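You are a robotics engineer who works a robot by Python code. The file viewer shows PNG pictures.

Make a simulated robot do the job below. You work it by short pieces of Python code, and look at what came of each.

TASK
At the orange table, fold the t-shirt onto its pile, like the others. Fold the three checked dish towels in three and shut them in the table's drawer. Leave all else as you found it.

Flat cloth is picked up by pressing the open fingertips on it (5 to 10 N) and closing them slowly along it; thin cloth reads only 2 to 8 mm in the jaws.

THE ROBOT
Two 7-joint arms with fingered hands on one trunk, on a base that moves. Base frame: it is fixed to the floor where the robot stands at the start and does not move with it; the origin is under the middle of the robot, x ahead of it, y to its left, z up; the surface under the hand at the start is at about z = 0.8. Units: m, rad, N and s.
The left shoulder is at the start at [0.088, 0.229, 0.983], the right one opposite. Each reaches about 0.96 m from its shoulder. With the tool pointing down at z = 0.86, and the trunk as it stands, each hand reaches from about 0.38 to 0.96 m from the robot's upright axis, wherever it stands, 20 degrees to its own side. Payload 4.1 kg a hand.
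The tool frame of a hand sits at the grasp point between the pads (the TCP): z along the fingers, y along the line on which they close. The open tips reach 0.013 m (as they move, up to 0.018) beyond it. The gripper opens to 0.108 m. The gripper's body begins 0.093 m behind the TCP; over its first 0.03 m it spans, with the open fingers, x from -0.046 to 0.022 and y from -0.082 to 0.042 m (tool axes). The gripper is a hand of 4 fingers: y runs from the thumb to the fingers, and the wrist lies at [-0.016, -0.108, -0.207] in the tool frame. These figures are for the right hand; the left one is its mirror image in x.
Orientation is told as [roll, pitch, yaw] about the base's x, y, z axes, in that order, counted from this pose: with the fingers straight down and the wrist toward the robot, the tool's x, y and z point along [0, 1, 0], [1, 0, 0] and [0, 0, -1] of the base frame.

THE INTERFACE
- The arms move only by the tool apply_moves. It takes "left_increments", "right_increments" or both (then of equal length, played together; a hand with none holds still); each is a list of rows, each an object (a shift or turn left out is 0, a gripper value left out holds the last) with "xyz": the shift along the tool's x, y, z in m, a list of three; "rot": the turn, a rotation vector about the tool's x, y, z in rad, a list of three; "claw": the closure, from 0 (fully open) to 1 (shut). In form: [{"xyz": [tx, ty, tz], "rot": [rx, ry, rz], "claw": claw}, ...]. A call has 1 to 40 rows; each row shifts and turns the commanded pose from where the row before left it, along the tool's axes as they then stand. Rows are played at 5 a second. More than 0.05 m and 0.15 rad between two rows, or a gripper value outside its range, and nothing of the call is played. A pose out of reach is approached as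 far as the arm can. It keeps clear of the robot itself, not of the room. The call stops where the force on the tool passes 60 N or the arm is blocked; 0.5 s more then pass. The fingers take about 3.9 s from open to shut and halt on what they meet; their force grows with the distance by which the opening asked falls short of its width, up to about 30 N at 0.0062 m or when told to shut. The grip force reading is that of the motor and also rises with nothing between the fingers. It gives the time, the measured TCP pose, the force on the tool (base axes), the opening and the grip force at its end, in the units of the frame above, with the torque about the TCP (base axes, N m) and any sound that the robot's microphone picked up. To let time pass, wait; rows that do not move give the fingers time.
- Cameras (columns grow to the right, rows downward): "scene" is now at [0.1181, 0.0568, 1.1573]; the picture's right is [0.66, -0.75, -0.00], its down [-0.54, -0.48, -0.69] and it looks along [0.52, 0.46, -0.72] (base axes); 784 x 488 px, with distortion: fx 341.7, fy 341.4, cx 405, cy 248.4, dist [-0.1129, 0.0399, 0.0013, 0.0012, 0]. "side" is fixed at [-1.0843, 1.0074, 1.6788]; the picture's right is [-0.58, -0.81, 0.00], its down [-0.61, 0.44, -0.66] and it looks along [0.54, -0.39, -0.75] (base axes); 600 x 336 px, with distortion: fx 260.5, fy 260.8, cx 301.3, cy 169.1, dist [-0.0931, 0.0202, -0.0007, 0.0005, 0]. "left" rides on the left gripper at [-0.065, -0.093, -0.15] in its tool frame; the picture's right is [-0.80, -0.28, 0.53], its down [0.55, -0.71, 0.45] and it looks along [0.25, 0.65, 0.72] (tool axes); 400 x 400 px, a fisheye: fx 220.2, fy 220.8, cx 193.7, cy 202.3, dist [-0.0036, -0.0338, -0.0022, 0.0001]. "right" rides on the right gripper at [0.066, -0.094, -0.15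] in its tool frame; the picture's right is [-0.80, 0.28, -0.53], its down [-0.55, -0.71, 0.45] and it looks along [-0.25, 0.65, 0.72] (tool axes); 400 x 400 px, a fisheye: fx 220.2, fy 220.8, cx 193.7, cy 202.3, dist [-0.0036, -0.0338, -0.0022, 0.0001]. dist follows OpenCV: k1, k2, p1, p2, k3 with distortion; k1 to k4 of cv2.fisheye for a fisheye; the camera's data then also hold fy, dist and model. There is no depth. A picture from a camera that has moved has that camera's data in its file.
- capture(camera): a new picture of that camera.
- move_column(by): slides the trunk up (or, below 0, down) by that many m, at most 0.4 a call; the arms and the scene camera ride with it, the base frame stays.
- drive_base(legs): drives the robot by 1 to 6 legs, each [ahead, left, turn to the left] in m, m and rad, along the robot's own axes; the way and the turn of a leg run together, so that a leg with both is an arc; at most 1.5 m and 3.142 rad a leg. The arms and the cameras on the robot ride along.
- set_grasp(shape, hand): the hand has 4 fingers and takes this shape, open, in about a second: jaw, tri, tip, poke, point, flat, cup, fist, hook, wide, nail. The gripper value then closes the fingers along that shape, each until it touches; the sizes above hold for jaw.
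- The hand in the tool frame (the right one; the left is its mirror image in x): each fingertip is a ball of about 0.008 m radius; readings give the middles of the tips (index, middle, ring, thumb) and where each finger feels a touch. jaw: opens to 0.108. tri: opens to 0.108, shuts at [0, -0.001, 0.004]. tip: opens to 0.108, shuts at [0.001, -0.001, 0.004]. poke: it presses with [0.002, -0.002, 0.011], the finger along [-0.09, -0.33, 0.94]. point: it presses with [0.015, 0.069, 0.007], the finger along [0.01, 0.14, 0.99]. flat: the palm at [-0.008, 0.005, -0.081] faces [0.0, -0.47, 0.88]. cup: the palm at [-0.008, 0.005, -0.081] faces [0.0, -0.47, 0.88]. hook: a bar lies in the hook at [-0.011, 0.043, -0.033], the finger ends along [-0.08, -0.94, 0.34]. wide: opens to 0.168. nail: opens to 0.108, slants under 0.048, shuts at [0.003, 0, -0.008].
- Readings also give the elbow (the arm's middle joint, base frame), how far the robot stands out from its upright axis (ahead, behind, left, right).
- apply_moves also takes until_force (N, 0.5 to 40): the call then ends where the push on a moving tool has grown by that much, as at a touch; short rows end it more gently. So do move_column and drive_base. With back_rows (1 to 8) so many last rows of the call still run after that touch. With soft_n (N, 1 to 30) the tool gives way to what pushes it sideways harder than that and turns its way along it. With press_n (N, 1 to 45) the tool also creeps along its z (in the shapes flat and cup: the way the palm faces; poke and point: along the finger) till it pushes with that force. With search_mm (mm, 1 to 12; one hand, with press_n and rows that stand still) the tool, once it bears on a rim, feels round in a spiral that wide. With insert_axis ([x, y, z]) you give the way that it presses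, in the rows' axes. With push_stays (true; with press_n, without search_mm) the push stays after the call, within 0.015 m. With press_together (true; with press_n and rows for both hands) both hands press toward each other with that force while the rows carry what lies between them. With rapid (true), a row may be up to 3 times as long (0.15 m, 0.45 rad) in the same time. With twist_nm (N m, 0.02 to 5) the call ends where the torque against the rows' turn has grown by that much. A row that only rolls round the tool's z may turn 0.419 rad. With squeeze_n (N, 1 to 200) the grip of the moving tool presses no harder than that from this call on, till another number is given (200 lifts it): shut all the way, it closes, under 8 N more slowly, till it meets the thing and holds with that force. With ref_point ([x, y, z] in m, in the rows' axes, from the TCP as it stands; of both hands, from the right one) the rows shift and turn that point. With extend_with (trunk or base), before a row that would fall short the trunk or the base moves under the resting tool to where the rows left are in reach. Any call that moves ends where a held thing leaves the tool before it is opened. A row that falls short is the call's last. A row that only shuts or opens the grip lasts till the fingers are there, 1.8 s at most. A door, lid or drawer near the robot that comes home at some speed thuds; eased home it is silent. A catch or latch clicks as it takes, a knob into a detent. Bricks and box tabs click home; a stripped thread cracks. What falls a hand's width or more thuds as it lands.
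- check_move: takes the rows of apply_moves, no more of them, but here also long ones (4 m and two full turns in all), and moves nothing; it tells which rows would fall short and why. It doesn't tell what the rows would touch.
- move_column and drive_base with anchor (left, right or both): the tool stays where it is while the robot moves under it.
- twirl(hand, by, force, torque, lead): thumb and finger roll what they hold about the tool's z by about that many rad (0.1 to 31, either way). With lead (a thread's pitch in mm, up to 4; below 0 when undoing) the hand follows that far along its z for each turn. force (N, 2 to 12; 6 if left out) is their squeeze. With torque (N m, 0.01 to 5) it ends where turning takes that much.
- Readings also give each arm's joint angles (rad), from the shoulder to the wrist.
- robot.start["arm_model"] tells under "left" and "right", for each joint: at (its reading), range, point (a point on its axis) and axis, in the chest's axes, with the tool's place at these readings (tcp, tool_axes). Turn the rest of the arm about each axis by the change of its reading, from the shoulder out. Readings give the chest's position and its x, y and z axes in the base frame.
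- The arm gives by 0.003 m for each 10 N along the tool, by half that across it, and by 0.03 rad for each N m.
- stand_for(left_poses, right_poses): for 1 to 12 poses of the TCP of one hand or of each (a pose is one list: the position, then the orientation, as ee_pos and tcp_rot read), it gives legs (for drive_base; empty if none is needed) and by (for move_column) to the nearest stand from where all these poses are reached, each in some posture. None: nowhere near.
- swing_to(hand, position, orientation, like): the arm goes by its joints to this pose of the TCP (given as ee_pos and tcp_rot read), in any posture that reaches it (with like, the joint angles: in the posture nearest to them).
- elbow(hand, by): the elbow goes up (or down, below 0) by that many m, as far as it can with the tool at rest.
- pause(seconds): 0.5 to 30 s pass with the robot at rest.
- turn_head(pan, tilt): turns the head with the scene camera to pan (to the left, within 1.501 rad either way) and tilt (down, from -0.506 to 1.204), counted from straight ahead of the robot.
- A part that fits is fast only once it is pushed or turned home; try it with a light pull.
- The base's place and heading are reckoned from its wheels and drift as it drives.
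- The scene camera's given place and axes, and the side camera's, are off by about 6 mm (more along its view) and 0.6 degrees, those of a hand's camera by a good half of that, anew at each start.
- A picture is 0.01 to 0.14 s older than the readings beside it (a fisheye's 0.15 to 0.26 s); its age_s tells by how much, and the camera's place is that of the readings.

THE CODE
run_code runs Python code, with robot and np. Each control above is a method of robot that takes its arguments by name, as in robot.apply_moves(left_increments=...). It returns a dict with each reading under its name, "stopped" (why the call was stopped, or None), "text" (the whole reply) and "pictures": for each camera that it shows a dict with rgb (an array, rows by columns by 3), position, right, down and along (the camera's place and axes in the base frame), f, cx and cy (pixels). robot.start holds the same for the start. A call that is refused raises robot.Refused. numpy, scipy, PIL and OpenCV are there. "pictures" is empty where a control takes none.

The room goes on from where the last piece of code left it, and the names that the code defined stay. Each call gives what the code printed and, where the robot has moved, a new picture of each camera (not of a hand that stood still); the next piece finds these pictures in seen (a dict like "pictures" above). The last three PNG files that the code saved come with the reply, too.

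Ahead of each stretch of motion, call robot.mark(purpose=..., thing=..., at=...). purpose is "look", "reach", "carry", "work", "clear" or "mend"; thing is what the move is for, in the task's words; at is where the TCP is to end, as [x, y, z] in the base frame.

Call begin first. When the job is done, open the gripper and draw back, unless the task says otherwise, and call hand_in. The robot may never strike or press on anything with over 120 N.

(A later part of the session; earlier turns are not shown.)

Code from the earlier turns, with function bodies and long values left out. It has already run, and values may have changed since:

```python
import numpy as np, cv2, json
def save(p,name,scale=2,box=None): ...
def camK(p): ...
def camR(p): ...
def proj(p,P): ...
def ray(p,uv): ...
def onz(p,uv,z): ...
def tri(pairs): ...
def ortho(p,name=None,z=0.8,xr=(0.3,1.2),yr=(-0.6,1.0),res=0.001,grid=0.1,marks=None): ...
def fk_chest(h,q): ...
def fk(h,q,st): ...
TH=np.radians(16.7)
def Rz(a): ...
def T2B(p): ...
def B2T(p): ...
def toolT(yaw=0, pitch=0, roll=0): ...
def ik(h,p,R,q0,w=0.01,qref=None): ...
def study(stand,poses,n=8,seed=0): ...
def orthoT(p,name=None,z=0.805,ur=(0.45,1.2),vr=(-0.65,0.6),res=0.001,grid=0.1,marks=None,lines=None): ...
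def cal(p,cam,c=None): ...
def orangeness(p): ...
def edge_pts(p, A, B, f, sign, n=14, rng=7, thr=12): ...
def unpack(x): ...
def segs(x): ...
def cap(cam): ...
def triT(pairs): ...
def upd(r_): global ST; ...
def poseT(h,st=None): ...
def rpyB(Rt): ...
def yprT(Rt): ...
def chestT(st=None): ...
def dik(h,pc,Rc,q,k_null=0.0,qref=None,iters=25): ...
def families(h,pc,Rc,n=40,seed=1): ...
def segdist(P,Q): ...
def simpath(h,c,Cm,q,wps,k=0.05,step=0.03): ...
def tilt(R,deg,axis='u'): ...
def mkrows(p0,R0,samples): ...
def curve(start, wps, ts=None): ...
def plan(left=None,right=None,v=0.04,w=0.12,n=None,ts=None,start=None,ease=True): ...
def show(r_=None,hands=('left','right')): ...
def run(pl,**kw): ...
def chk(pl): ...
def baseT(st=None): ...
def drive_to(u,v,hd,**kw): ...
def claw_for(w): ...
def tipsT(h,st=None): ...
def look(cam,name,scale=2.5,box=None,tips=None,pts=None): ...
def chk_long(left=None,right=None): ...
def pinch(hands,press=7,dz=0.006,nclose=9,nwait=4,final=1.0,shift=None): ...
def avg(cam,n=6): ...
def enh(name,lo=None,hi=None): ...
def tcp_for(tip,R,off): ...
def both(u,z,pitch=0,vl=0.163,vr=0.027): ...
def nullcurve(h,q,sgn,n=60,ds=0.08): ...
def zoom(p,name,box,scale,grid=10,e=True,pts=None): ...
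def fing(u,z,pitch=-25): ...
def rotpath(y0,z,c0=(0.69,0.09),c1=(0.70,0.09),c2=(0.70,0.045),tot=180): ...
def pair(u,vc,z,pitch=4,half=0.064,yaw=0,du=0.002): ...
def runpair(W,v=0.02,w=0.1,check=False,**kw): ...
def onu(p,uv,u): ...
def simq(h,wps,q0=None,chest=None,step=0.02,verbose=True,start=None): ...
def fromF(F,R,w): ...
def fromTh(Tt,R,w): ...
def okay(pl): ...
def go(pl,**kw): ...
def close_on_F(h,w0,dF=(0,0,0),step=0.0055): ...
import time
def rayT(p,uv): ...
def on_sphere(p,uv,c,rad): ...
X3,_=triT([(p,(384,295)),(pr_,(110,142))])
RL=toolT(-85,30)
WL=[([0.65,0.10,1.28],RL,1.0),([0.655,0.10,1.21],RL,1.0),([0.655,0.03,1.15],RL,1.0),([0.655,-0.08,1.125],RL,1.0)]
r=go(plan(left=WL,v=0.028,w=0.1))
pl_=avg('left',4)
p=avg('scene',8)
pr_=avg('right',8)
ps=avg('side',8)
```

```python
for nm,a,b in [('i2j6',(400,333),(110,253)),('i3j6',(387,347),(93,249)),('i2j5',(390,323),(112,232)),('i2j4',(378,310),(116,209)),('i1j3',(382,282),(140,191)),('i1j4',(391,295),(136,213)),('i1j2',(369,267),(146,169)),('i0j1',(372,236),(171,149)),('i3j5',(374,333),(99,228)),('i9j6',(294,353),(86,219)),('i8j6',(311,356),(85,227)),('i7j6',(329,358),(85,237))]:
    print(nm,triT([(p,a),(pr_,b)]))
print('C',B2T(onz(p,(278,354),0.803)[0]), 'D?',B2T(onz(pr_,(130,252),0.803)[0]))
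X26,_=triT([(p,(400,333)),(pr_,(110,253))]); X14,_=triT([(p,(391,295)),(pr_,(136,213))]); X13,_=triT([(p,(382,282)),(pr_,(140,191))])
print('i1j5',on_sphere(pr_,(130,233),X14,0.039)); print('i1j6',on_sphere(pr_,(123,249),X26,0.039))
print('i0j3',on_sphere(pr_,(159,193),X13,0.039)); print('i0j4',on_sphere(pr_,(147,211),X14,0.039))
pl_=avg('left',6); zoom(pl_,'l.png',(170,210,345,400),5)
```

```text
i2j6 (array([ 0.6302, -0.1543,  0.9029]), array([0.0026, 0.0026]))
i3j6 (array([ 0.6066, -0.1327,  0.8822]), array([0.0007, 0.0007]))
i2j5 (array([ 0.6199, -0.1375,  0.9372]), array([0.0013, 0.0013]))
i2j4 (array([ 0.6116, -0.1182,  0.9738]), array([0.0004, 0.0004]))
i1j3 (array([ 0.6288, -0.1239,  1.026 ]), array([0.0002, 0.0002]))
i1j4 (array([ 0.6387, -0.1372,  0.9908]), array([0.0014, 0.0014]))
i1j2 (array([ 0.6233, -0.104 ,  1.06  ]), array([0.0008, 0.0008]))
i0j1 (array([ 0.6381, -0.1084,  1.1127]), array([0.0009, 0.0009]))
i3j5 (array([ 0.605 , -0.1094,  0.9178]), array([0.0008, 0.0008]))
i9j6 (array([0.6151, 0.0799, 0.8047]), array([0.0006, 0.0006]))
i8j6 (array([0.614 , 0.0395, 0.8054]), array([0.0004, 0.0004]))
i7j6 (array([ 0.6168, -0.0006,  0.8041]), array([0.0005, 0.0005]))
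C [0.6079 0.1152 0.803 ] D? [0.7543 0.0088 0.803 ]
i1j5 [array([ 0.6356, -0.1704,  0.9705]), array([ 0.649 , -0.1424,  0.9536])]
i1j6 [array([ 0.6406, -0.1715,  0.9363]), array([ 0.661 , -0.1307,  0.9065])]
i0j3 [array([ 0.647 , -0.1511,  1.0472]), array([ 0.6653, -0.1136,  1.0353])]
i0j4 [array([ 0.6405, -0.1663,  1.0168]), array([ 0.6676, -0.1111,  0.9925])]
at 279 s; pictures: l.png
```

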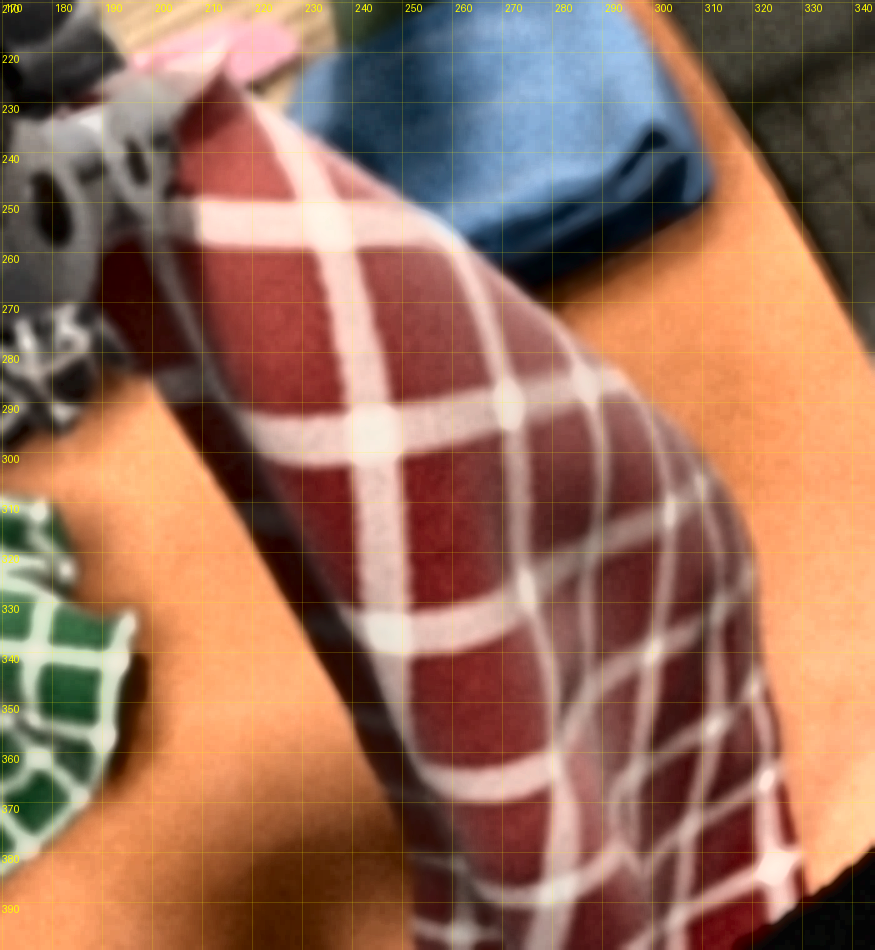

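```python
WL=[([0.625,-0.12,1.24],toolT(-45,28),1.0),([0.565,-0.165,1.275],toolT(12,20),1.0),([0.575,-0.16,1.21],toolT(12,20),1.0),([0.625,-0.14,1.155],toolT(12,20),1.0),([0.69,-0.115,1.11],toolT(10,20),1.0)]
WR=[([0.56,-0.42,1.03],toolT(50,38),claw_for(0.08)),([0.47,-0.42,0.95],toolT(25,42),claw_for(0.105))]
simq('left',WL); simq('right',WR)
robot.mark(purpose='work',thing='red checked dish towel',at=list(T2B(WL[-1][0])))
pl=plan(left=WL,v=0.028,w=0.1); n=len(pl['left_increments'])
pr2=plan(right=WR,n=12,v=0.04,w=0.12)['right_increments']; pl['right_increments']=pr2+[{'xyz':[0,0,0]}]*(n-len(pr2))
print(n)
r=go(pl); show(r)
p=avg('scene',4); pr_=avg('right',4); pl_=avg('left',4)
save(p,'s.png',2); save(pr_,'r.png',2.5); save(pl_,'l.png',2.5)
```

```text
left [ 0.625 -0.12   1.24 ] err 0.000 q [ 1.    1.   -0.31  2.29  1.23 -1.23  0.56] elb [0.39 0.26 1.14] max elb v(u>.25) 0.26
left [ 0.565 -0.165  1.275] err 0.000 q [ 1.91  0.98 -1.15  2.41  1.24 -1.91  1.93] elb [0.42 0.16 1.4 ] max elb v(u>.25) 0.25
left [ 0.575 -0.16   1.21 ] err 0.000 q [ 1.82  0.97 -1.27  2.49  1.08 -1.88  2.01] elb [0.43 0.16 1.36] max elb v(u>.25) 0.16
left [ 0.625 -0.14   1.155] err 0.000 q [ 1.65  0.99 -1.35  2.41  0.84 -1.79  1.93] elb [0.44 0.18 1.31] max elb v(u>.25) 0.18
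left [ 0.69  -0.115  1.11 ] err 0.000 q [ 1.51  1.01 -1.38  2.25  0.65 -1.6   1.78] elb [0.44 0.2  1.26] max elb v(u>.25) 0.20
right [ 0.56 -0.42  1.03] err 0.000 q [ 0.38  1.38 -0.71  2.42  0.32 -0.27  0.92] elb [ 0.22 -0.85  1.12] max elb v(u>.25) -0.81
right [ 0.47 -0.42  0.95] err 0.006 q [ 1.38  1.2  -2.52  2.49 -1.05 -1.45  2.29] elb [ 0.38 -0.78  1.22] max elb v(u>.25) -0.78
35
t 287.6 stopped: None
  left [ 0.6903 -0.1145  1.1107] [ 9.7 20.2  0.2] w 0.0084 gf 30.1 F [-1.6, 1.7, -0.6] elb [0.43 0.2  1.29] q [ 1.59  1.03 -1.5   2.26  0.66 -1.54  1.84]
  right [ 0.4708 -0.4196  0.9491] [25.  42.   0.2] w 0.1066 gf 0.1 F [0.0, 0.9, -1.4] elb [ 0.27 -0.84  1.15] q [ 0.82  1.36 -1.84  2.52 -1.   -1.14  2.02]
    left joints allow a turn about the tool's z of : [4.538, -1.222]
    right joints allow a turn about the tool's z of : [0.0, -2.094]
at 288 s; pictures: scene, right, left, side, s.png, r.png, l.png
```

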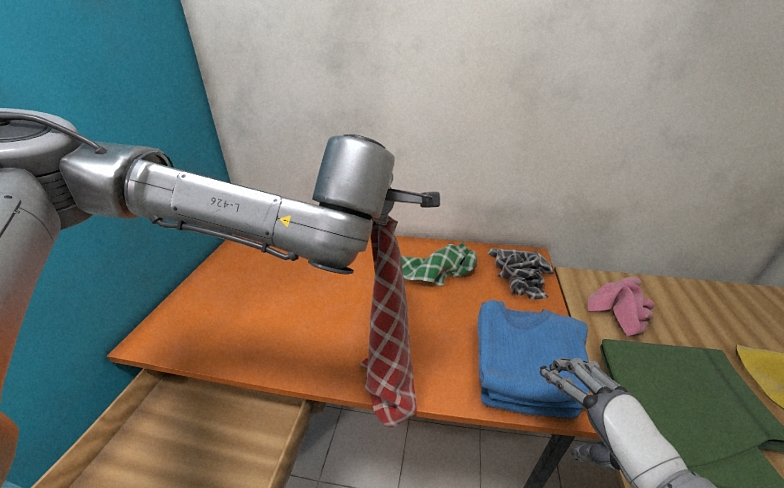

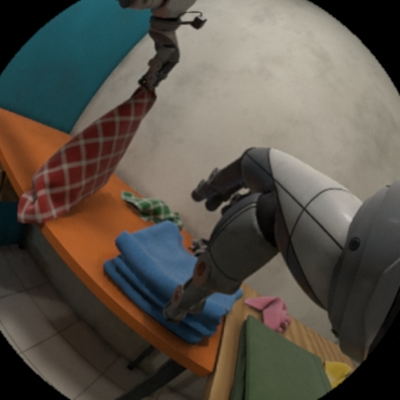

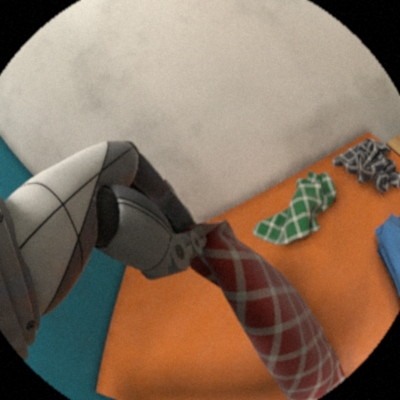

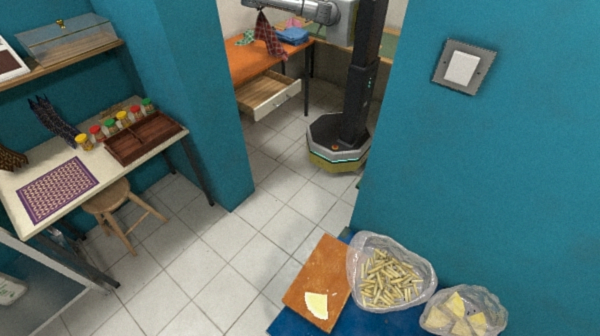

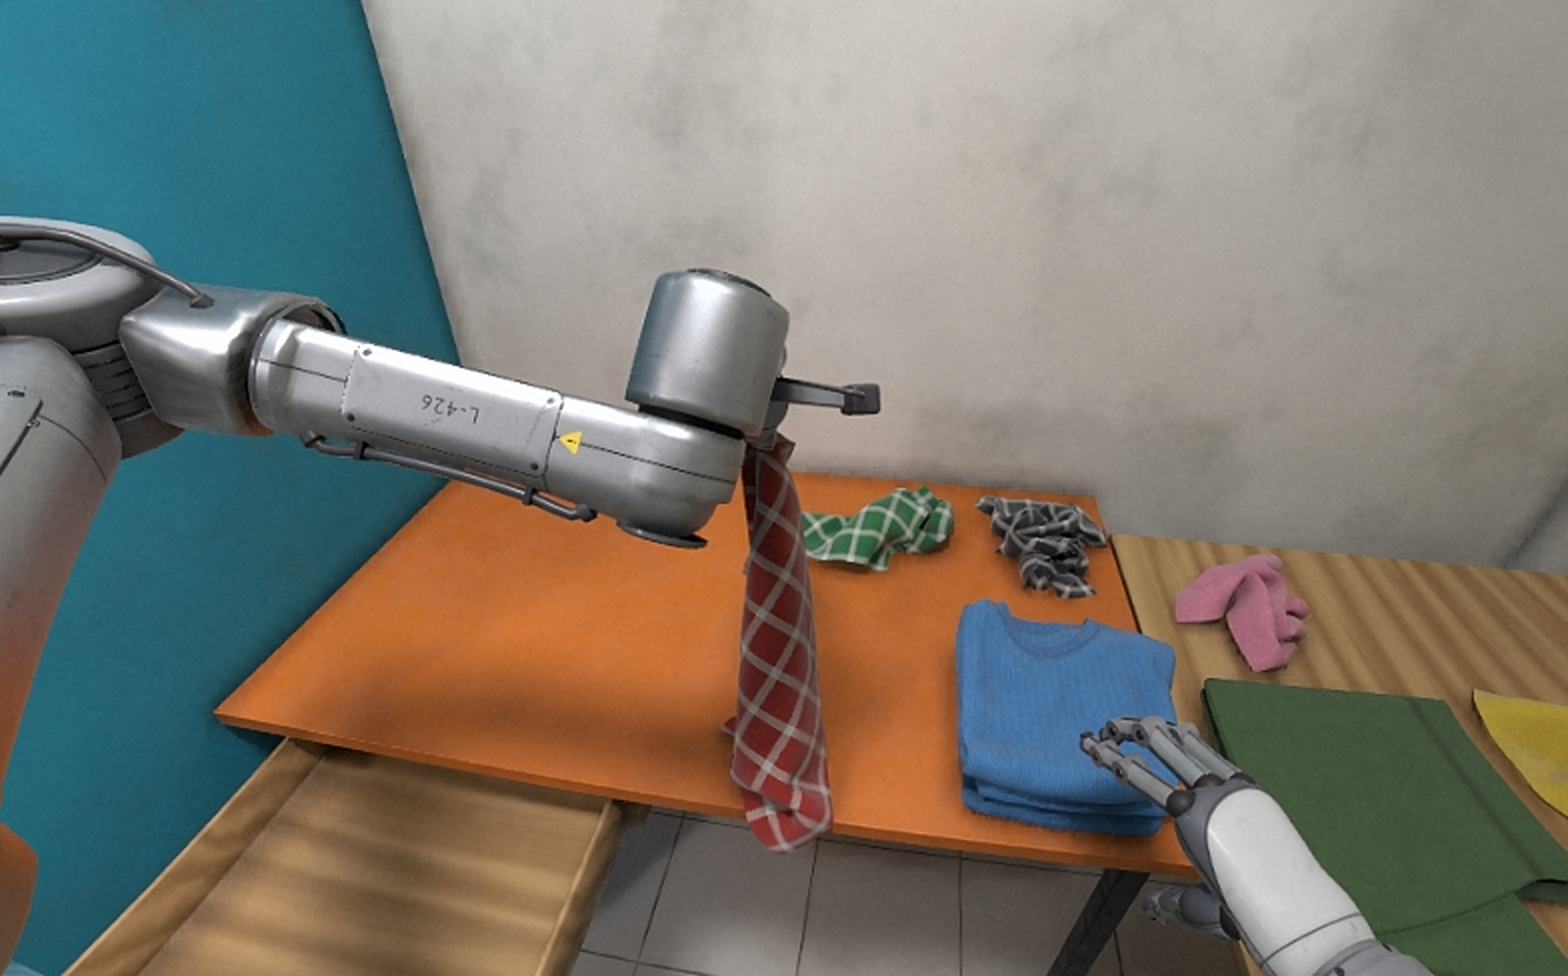

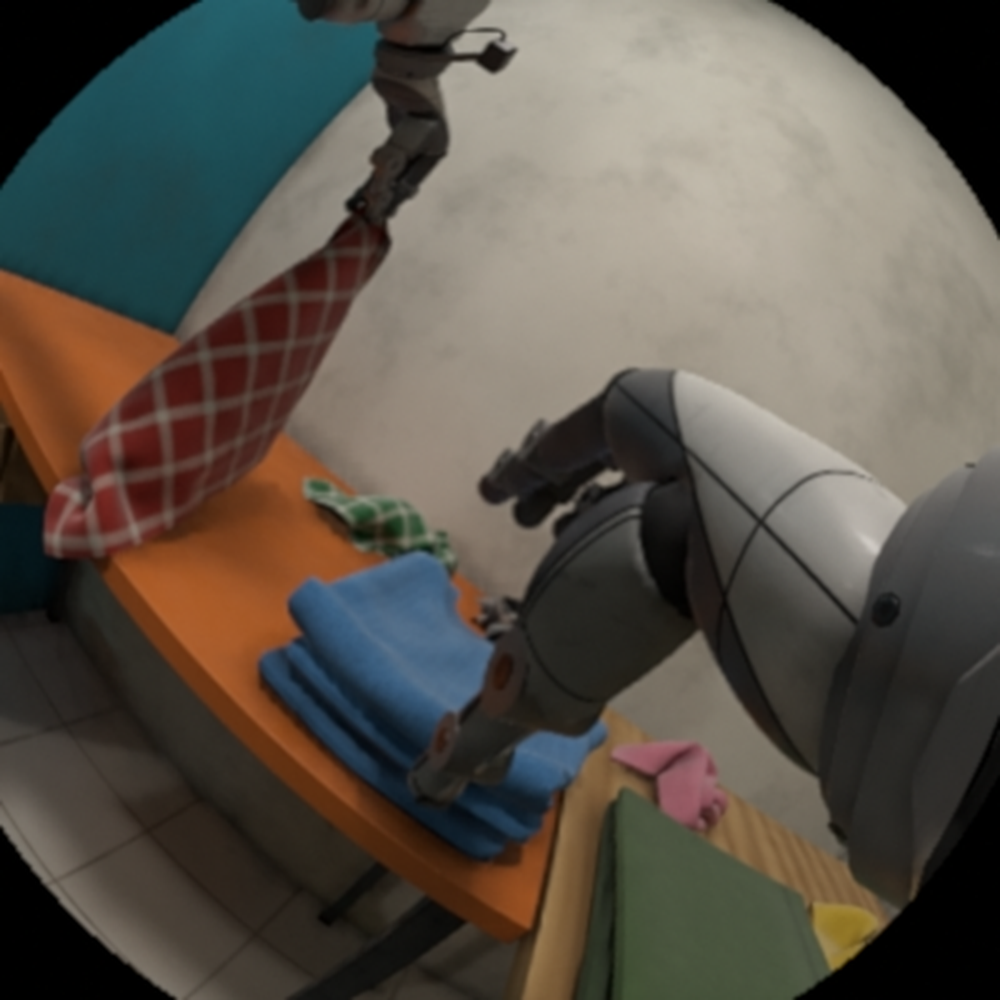

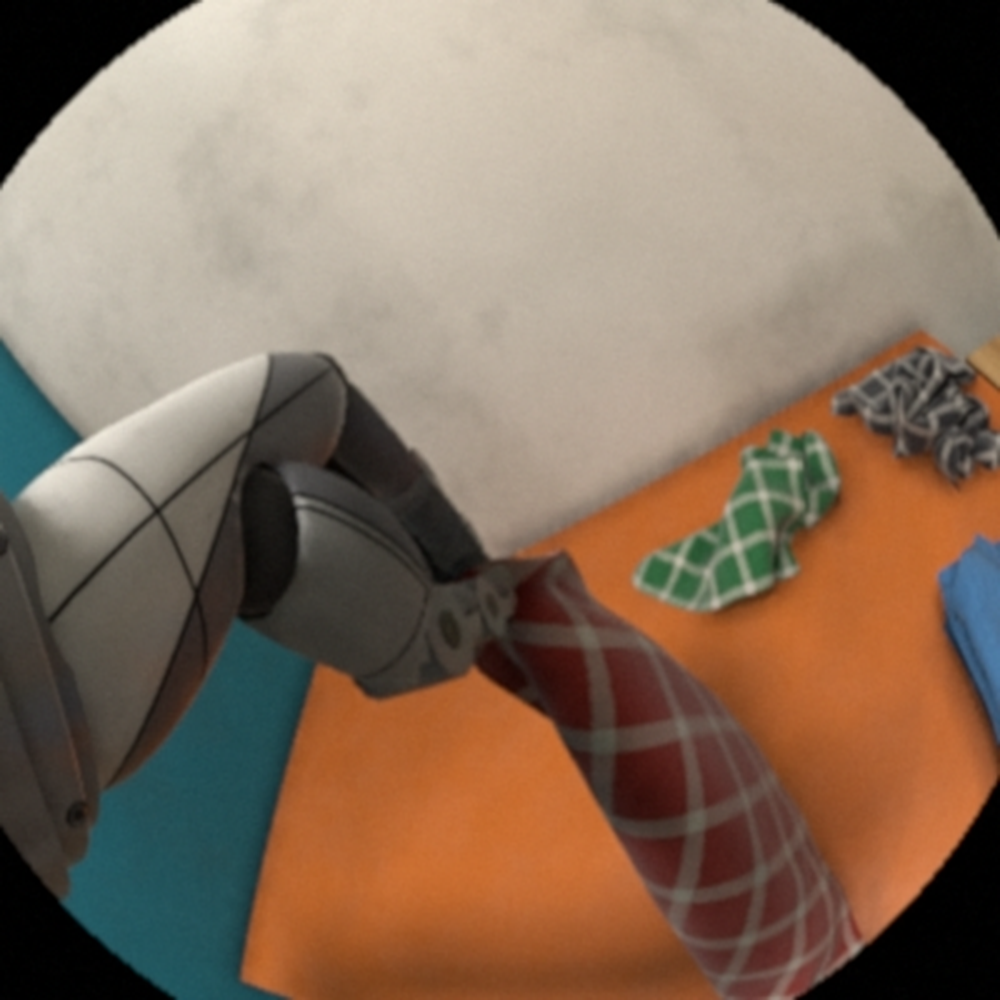

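```python
p=avg('scene',8); pr_=avg('right',8); ps=avg('side',8)
zoom(p,'s.png',(340,310,440,440),8)
zoom(pr_,'r.png',(10,130,130,235),8)
zoom(ps,'sd.png',(240,0,310,70),12)
print(triT([(p,(392,427)),(pr_,(19,221))]), B2T(onz(p,(361,366),0.803)[0]))
```

```text
(array([ 0.5052, -0.1589,  0.7694]), array([0.0012, 0.0012])) [ 0.6101 -0.0739  0.803 ]
at 289 s; pictures: s.png, r.png, sd.png
```

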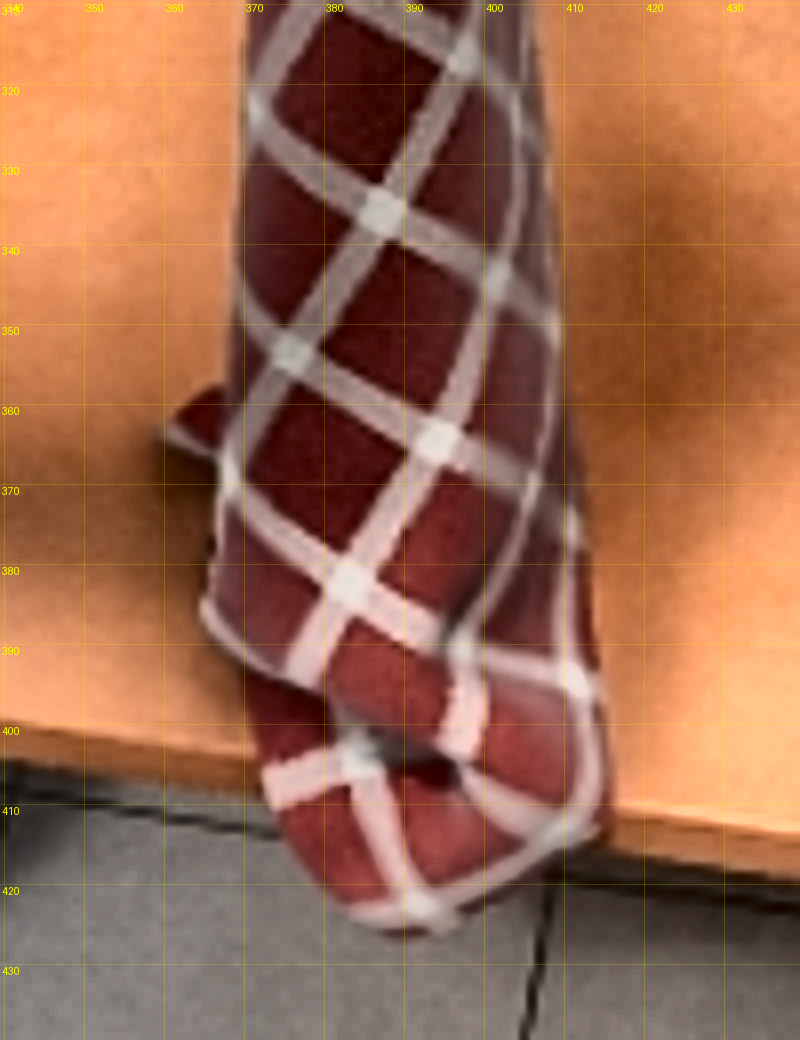

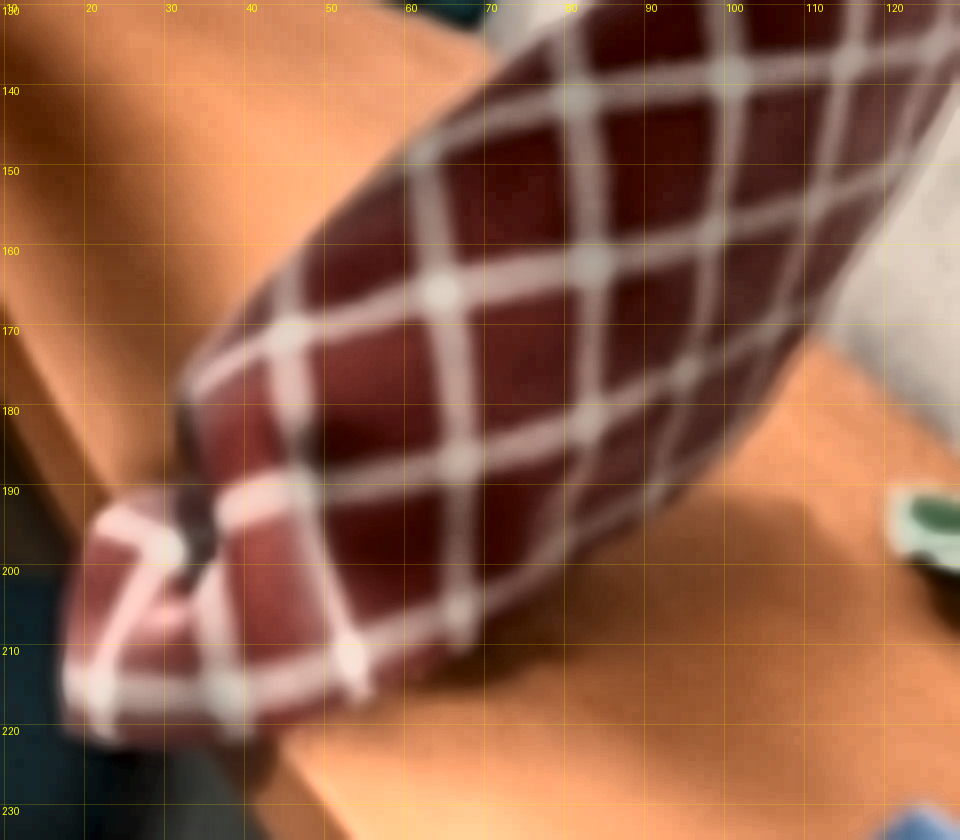

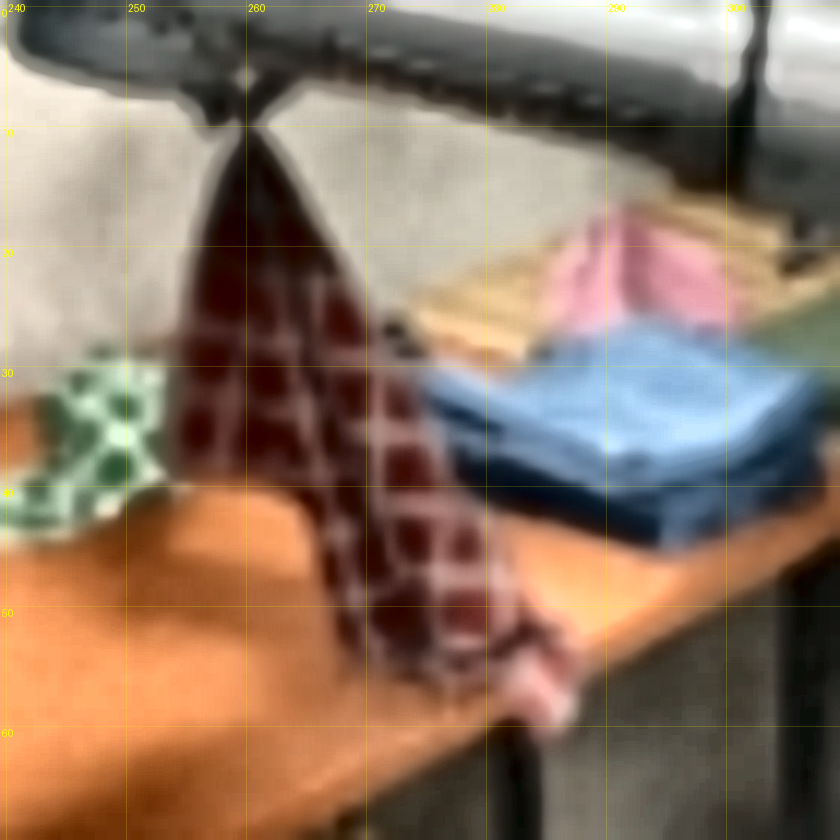

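```python
for nm,a,b in [('i9j6',(392,422),(22,216)),('i8j6',(408,413),(37,216)),('i9j5',(384,404),(30,198)),('i7j6',(411,394),(53,212)),('i9j4.6',(373,408),(22,194))]:
    print(nm,triT([(p,a),(pr_,b)]))
WL=[([0.735,-0.115,1.07],toolT(0,20),1.0)]
WR=[([0.455,-0.30,0.875],toolT(24,45),claw_for(0.08)),([0.455,-0.195,0.835],toolT(20,45),claw_for(0.06))]
simq('right',WR)
robot.mark(purpose='reach',thing='red checked dish towel',at=list(T2B(WR[-1][0])))
r=go(plan(left=WL,right=WR,v=0.03,w=0.1)); show(r)
p=avg('scene',4); pr_=avg('right',4)
save(p,'s.png',2); save(pr_,'r.png',2.5)
```

```text
i9j6 (array([ 0.5094, -0.1582,  0.78  ]), array([0.0014, 0.0014]))
i8j6 (array([ 0.5201, -0.1872,  0.8026]), array([0.0013, 0.0013]))
i9j5 (array([ 0.5289, -0.1396,  0.8062]), array([0.0014, 0.0014]))
i7j6 (array([ 0.5554, -0.1877,  0.8112]), array([0.0013, 0.0013]))
i9j4.6 (array([ 0.5205, -0.1199,  0.8009]), array([0.0012, 0.0012]))
right [ 0.455 -0.3    0.875] err 0.002 q [ 0.89  0.78 -2.06  2.32 -0.96 -1.61  1.92] elb [ 0.39 -0.7   1.02] max elb v(u>.25) -0.70
right [ 0.455 -0.195  0.835] err 0.000 q [ 0.76  0.43 -1.89  2.07 -0.87 -1.68  1.78] elb [ 0.38 -0.59  0.93] max elb v(u>.25) -0.59
t 292.1 stopped: None
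  left [ 0.7355 -0.1142  1.0701] [ 0.3 20.  -0.3] w 0.0084 gf 30.1 F [-1.9, 1.2, -1.2] elb [0.43 0.21 1.26] q [ 1.5   1.04 -1.53  2.12  0.54 -1.25  1.7 ]
  right [ 0.4556 -0.195   0.8348] [20.2 45.3 -0.1] w 0.0604 gf 0.1 F [-0.4, 0.6, -1.5] elb [ 0.35 -0.61  0.91] q [ 0.66  0.45 -1.8   2.06 -0.93 -1.58  1.71]
    left joints allow a turn about the tool's z of : [1.047, -1.571]
    right joints allow a turn about the tool's z of : [1.571, -2.618]
at 292 s; pictures: scene, right, left, side, s.png, r.png
```

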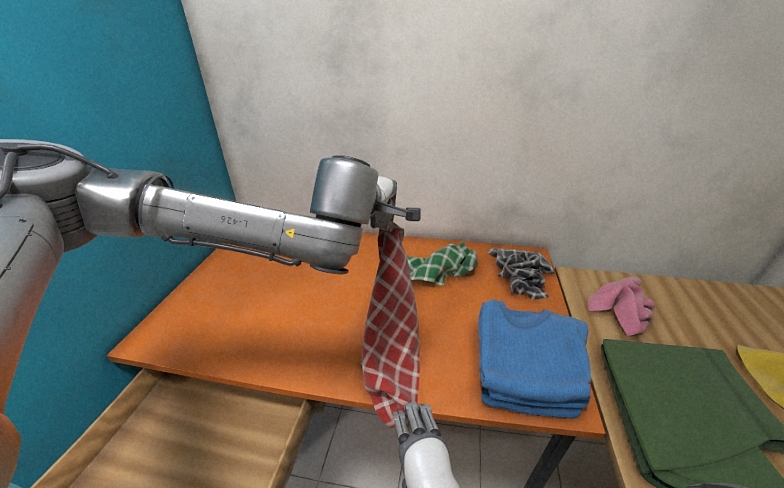

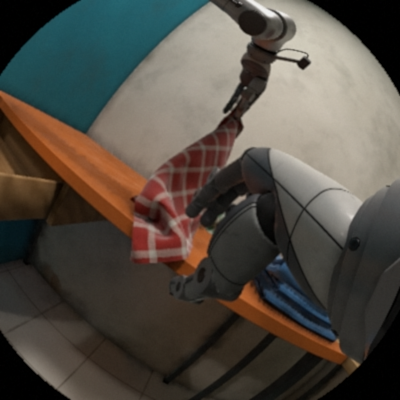

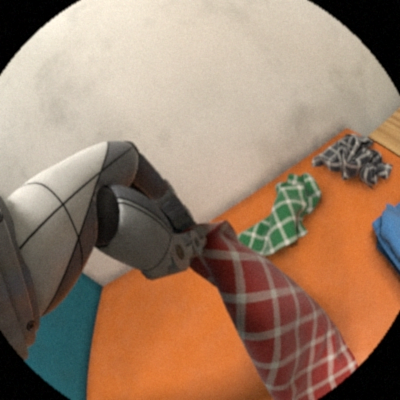

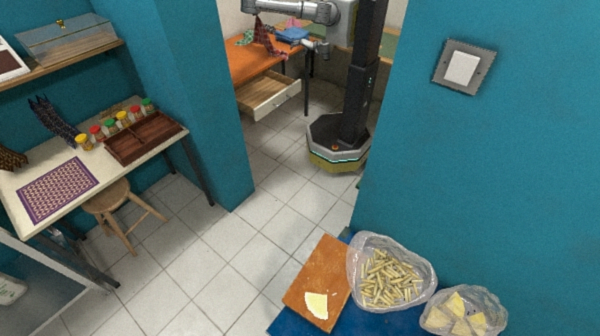

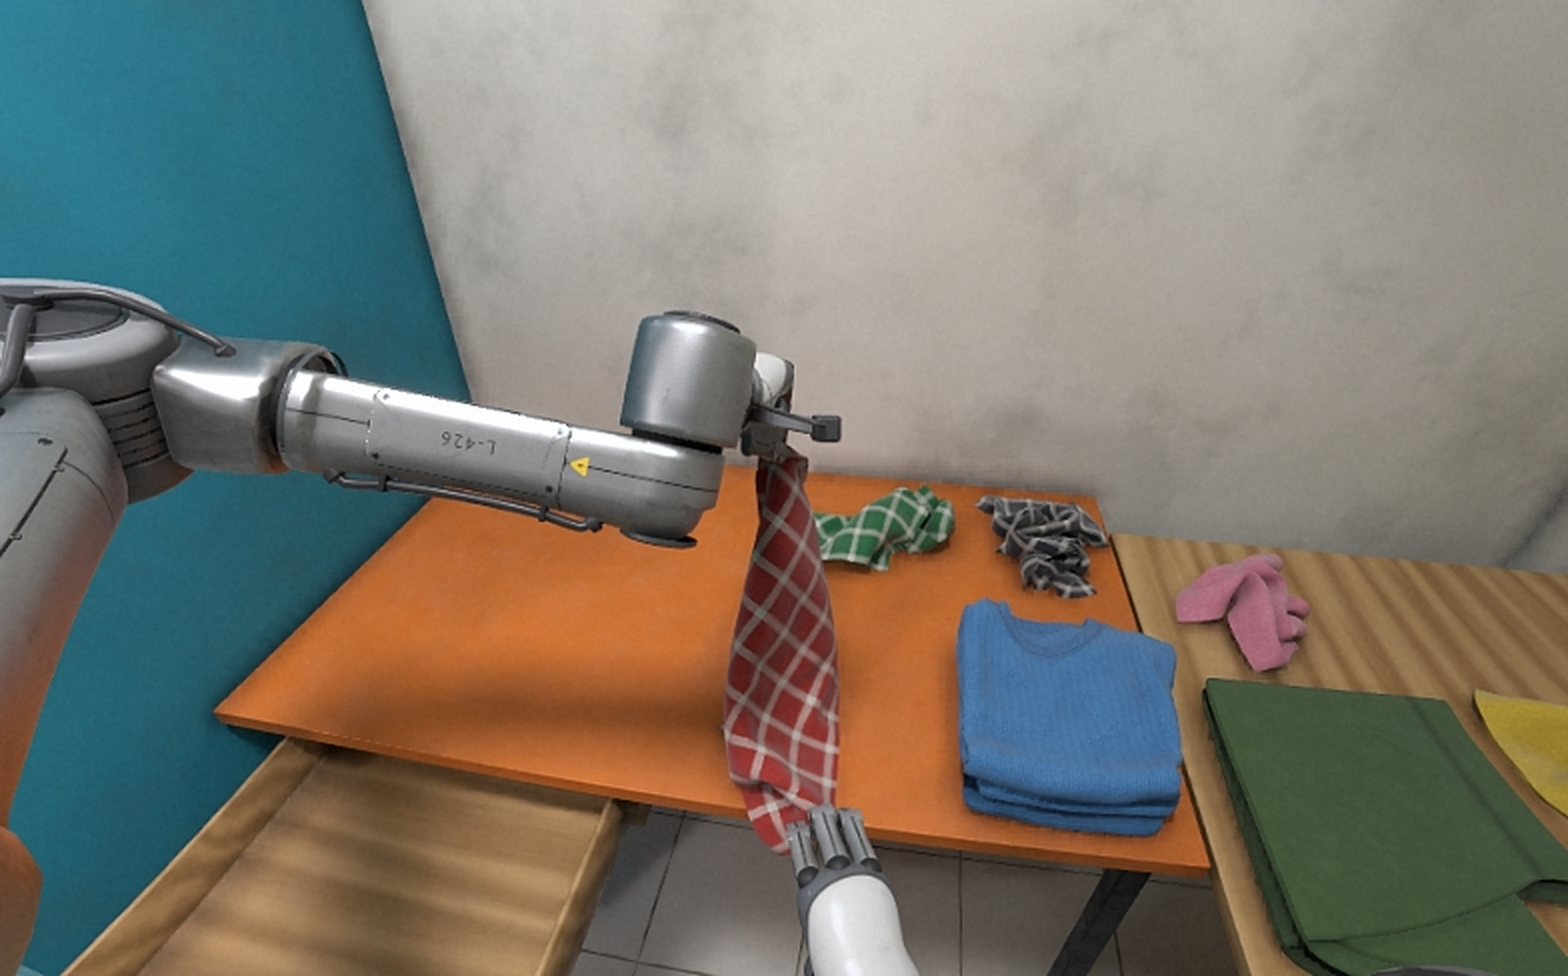

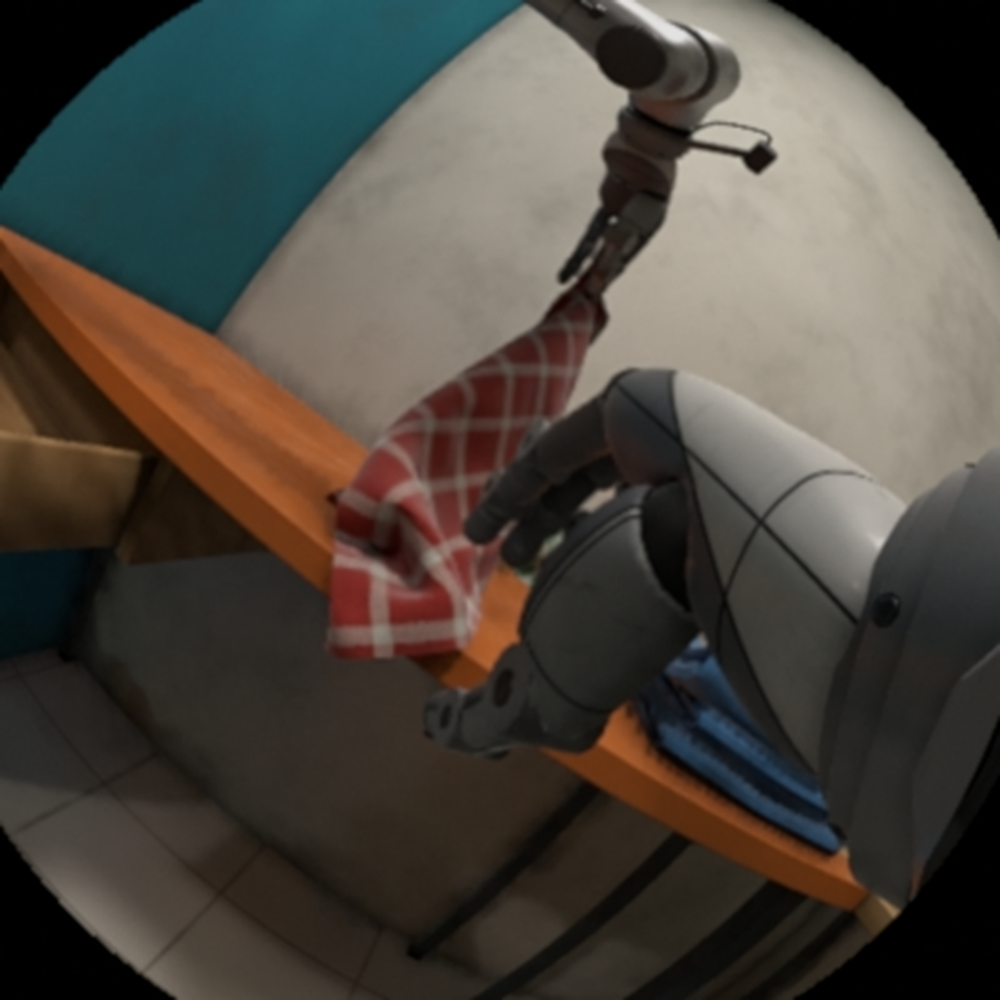

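```python
WL=[([0.815,-0.135,1.04],toolT(0,20),1.0)]
robot.mark(purpose='work',thing='red checked dish towel',at=list(T2B(WL[-1][0])))
r=go(plan(left=WL,v=0.02,w=0.1)); show(r,('left',))
p=avg('scene',4); pr_=avg('right',4); ps=avg('side',4)
zoom(p,'s.png',(320,220,470,440),4); save(pr_,'r.png',2.5); zoom(ps,'sd.png',(235,0,315,75),10)
```

```text
t 294.1 stopped: None
  left [ 0.8149 -0.135   1.0401] [-0.2 20.1 -0.1] w 0.0084 gf 29.7 F [-1.5, 0.9, 0.5] elb [0.46 0.17 1.24] q [ 1.48  0.88 -1.54  1.81  0.52 -1.1   1.63]
    left joints allow a turn about the tool's z of : [0.873, -1.92]
at 294 s; pictures: scene, left, side, s.png, r.png, sd.png
```

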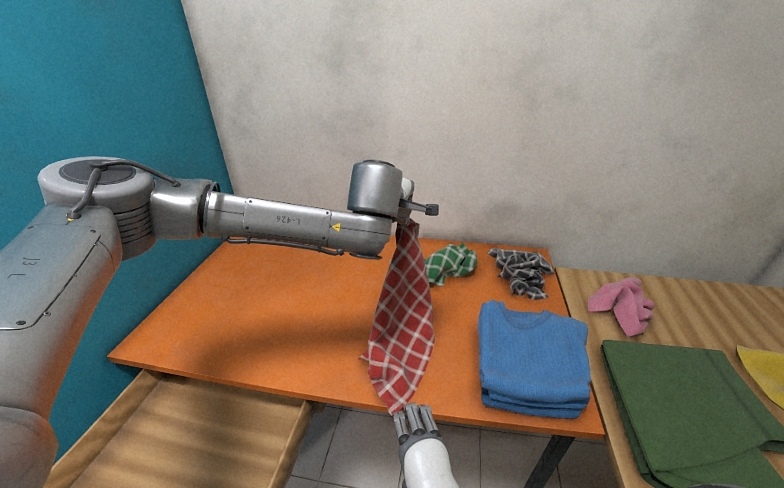

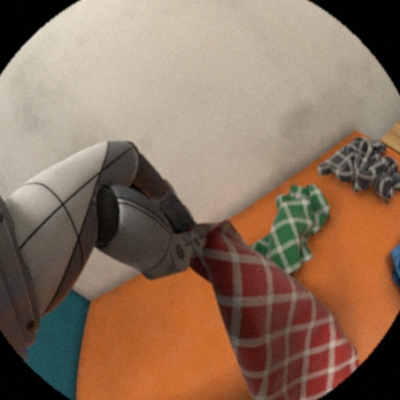

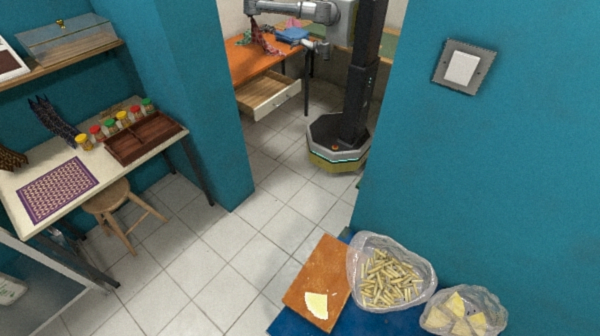

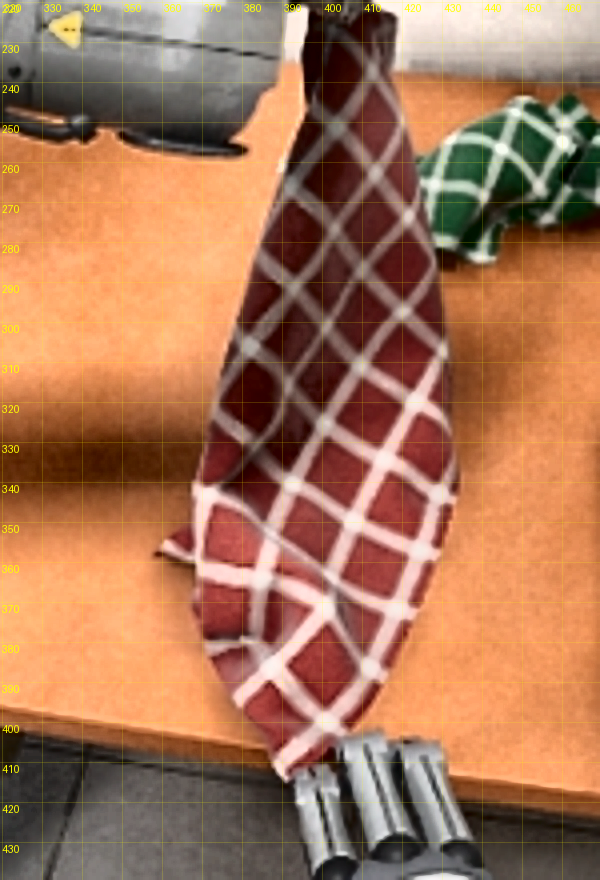

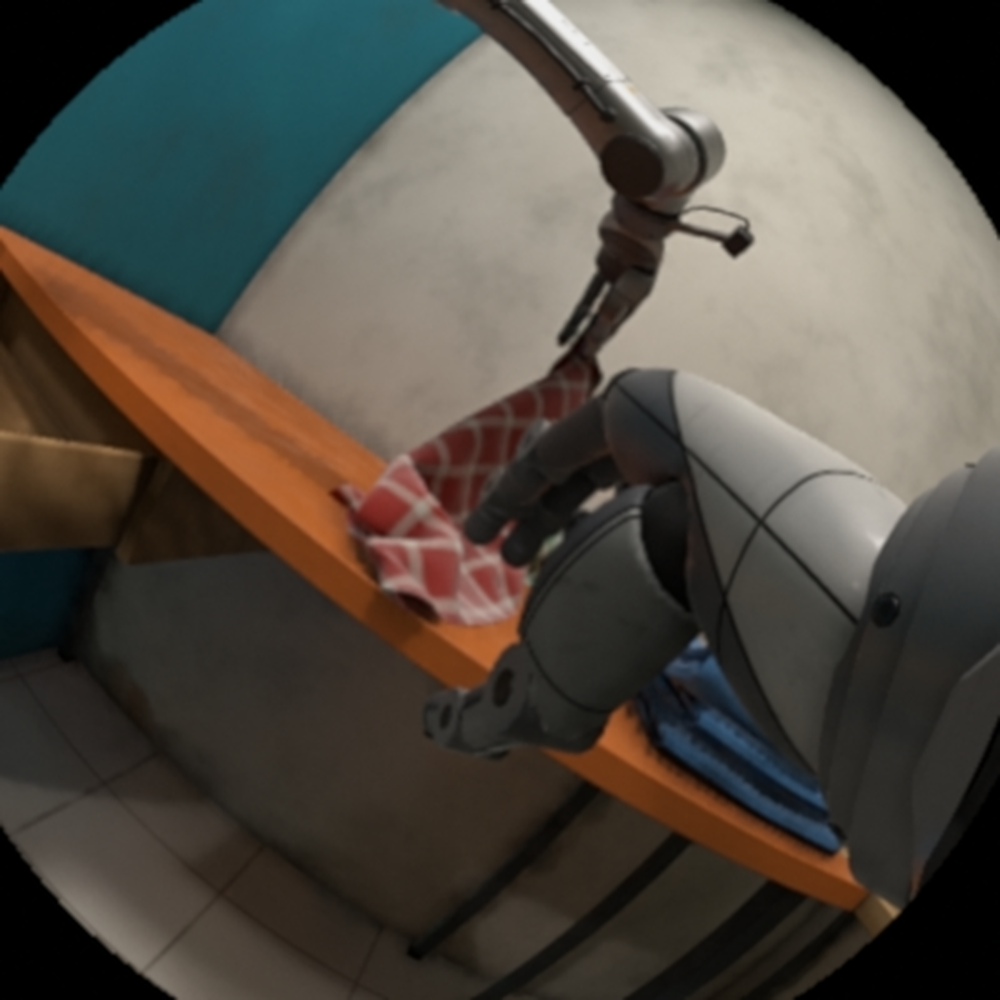

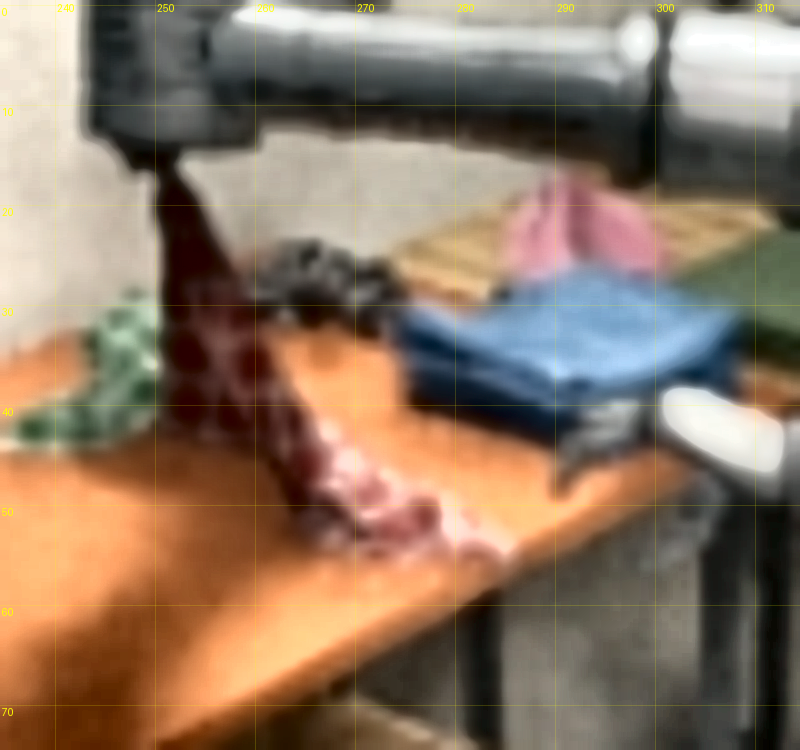

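```python
orthoT(p,'o.png',0.804,(0.48,0.75),(-0.27,0.0),0.0003,grid=0.02)
zoom(pr_,'r.png',(125,175,225,265),10)
```

```text
at 294 s; pictures: o.png, r.png
```

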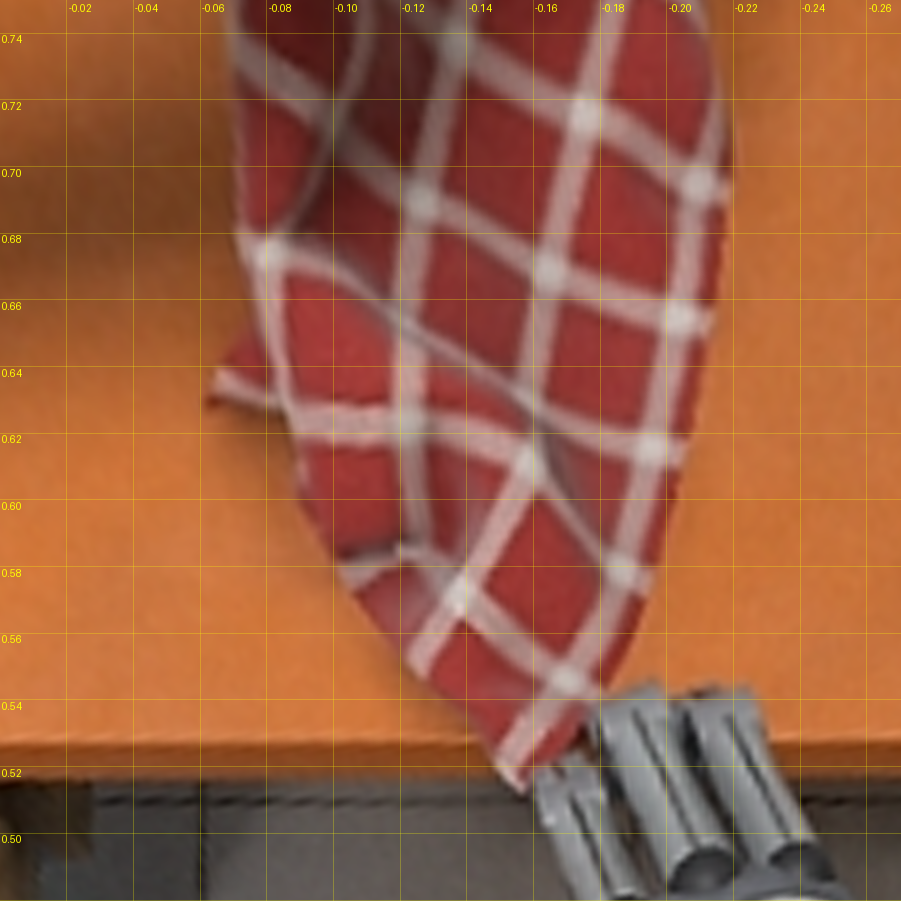

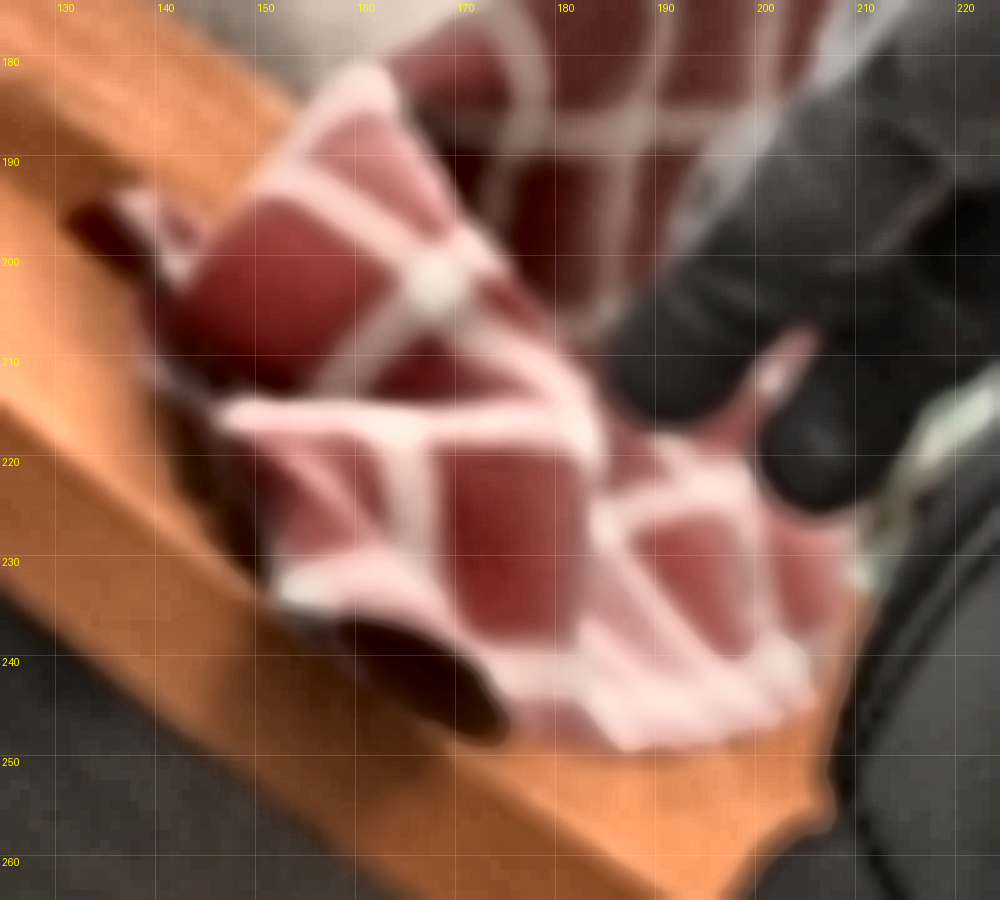

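```python
for nm,a,b in [('Ctip',(389,413),(152,234)),('Ctip2',(389,413),(157,237)),('i9j6',(399,399.5),(168,238)),('i9j6b',(399,399.5),(183,241)),('i8j6',(410,386),(186,243)),('i9j5',(385,385),(165,217)),('j5 edge',(377,395),(147,216)),('D',(356,358),(136,194)),('i8j5',(399,371),(182,217))]:
    print(nm,triT([(p,a),(pr_,b)]))
```

```text
Ctip (array([ 0.5146, -0.1509,  0.806 ]), array([0.0011, 0.0011]))
Ctip2 (array([ 0.5145, -0.1545,  0.8069]), array([0.0023, 0.0023]))
i9j6 (array([ 0.5452, -0.1654,  0.8063]), array([0.0004, 0.0004]))
i9j6b (array([ 0.5383, -0.1754,  0.8172]), array([0.0083, 0.0083]))
i8j6 (array([ 0.5765, -0.1851,  0.8085]), array([0.0024, 0.0024]))
i9j5 (array([ 0.5614, -0.1394,  0.824 ]), array([0.0037, 0.0037]))
j5 edge (array([ 0.5436, -0.1242,  0.8135]), array([0.0011, 0.0011]))
D (array([ 0.6216, -0.0639,  0.8151]), array([0.0037, 0.0037]))
i8j5 (array([ 0.5901, -0.159 ,  0.8341]), array([0.0006, 0.0006]))
at 294 s; pictures: none, as the robot has not moved
```

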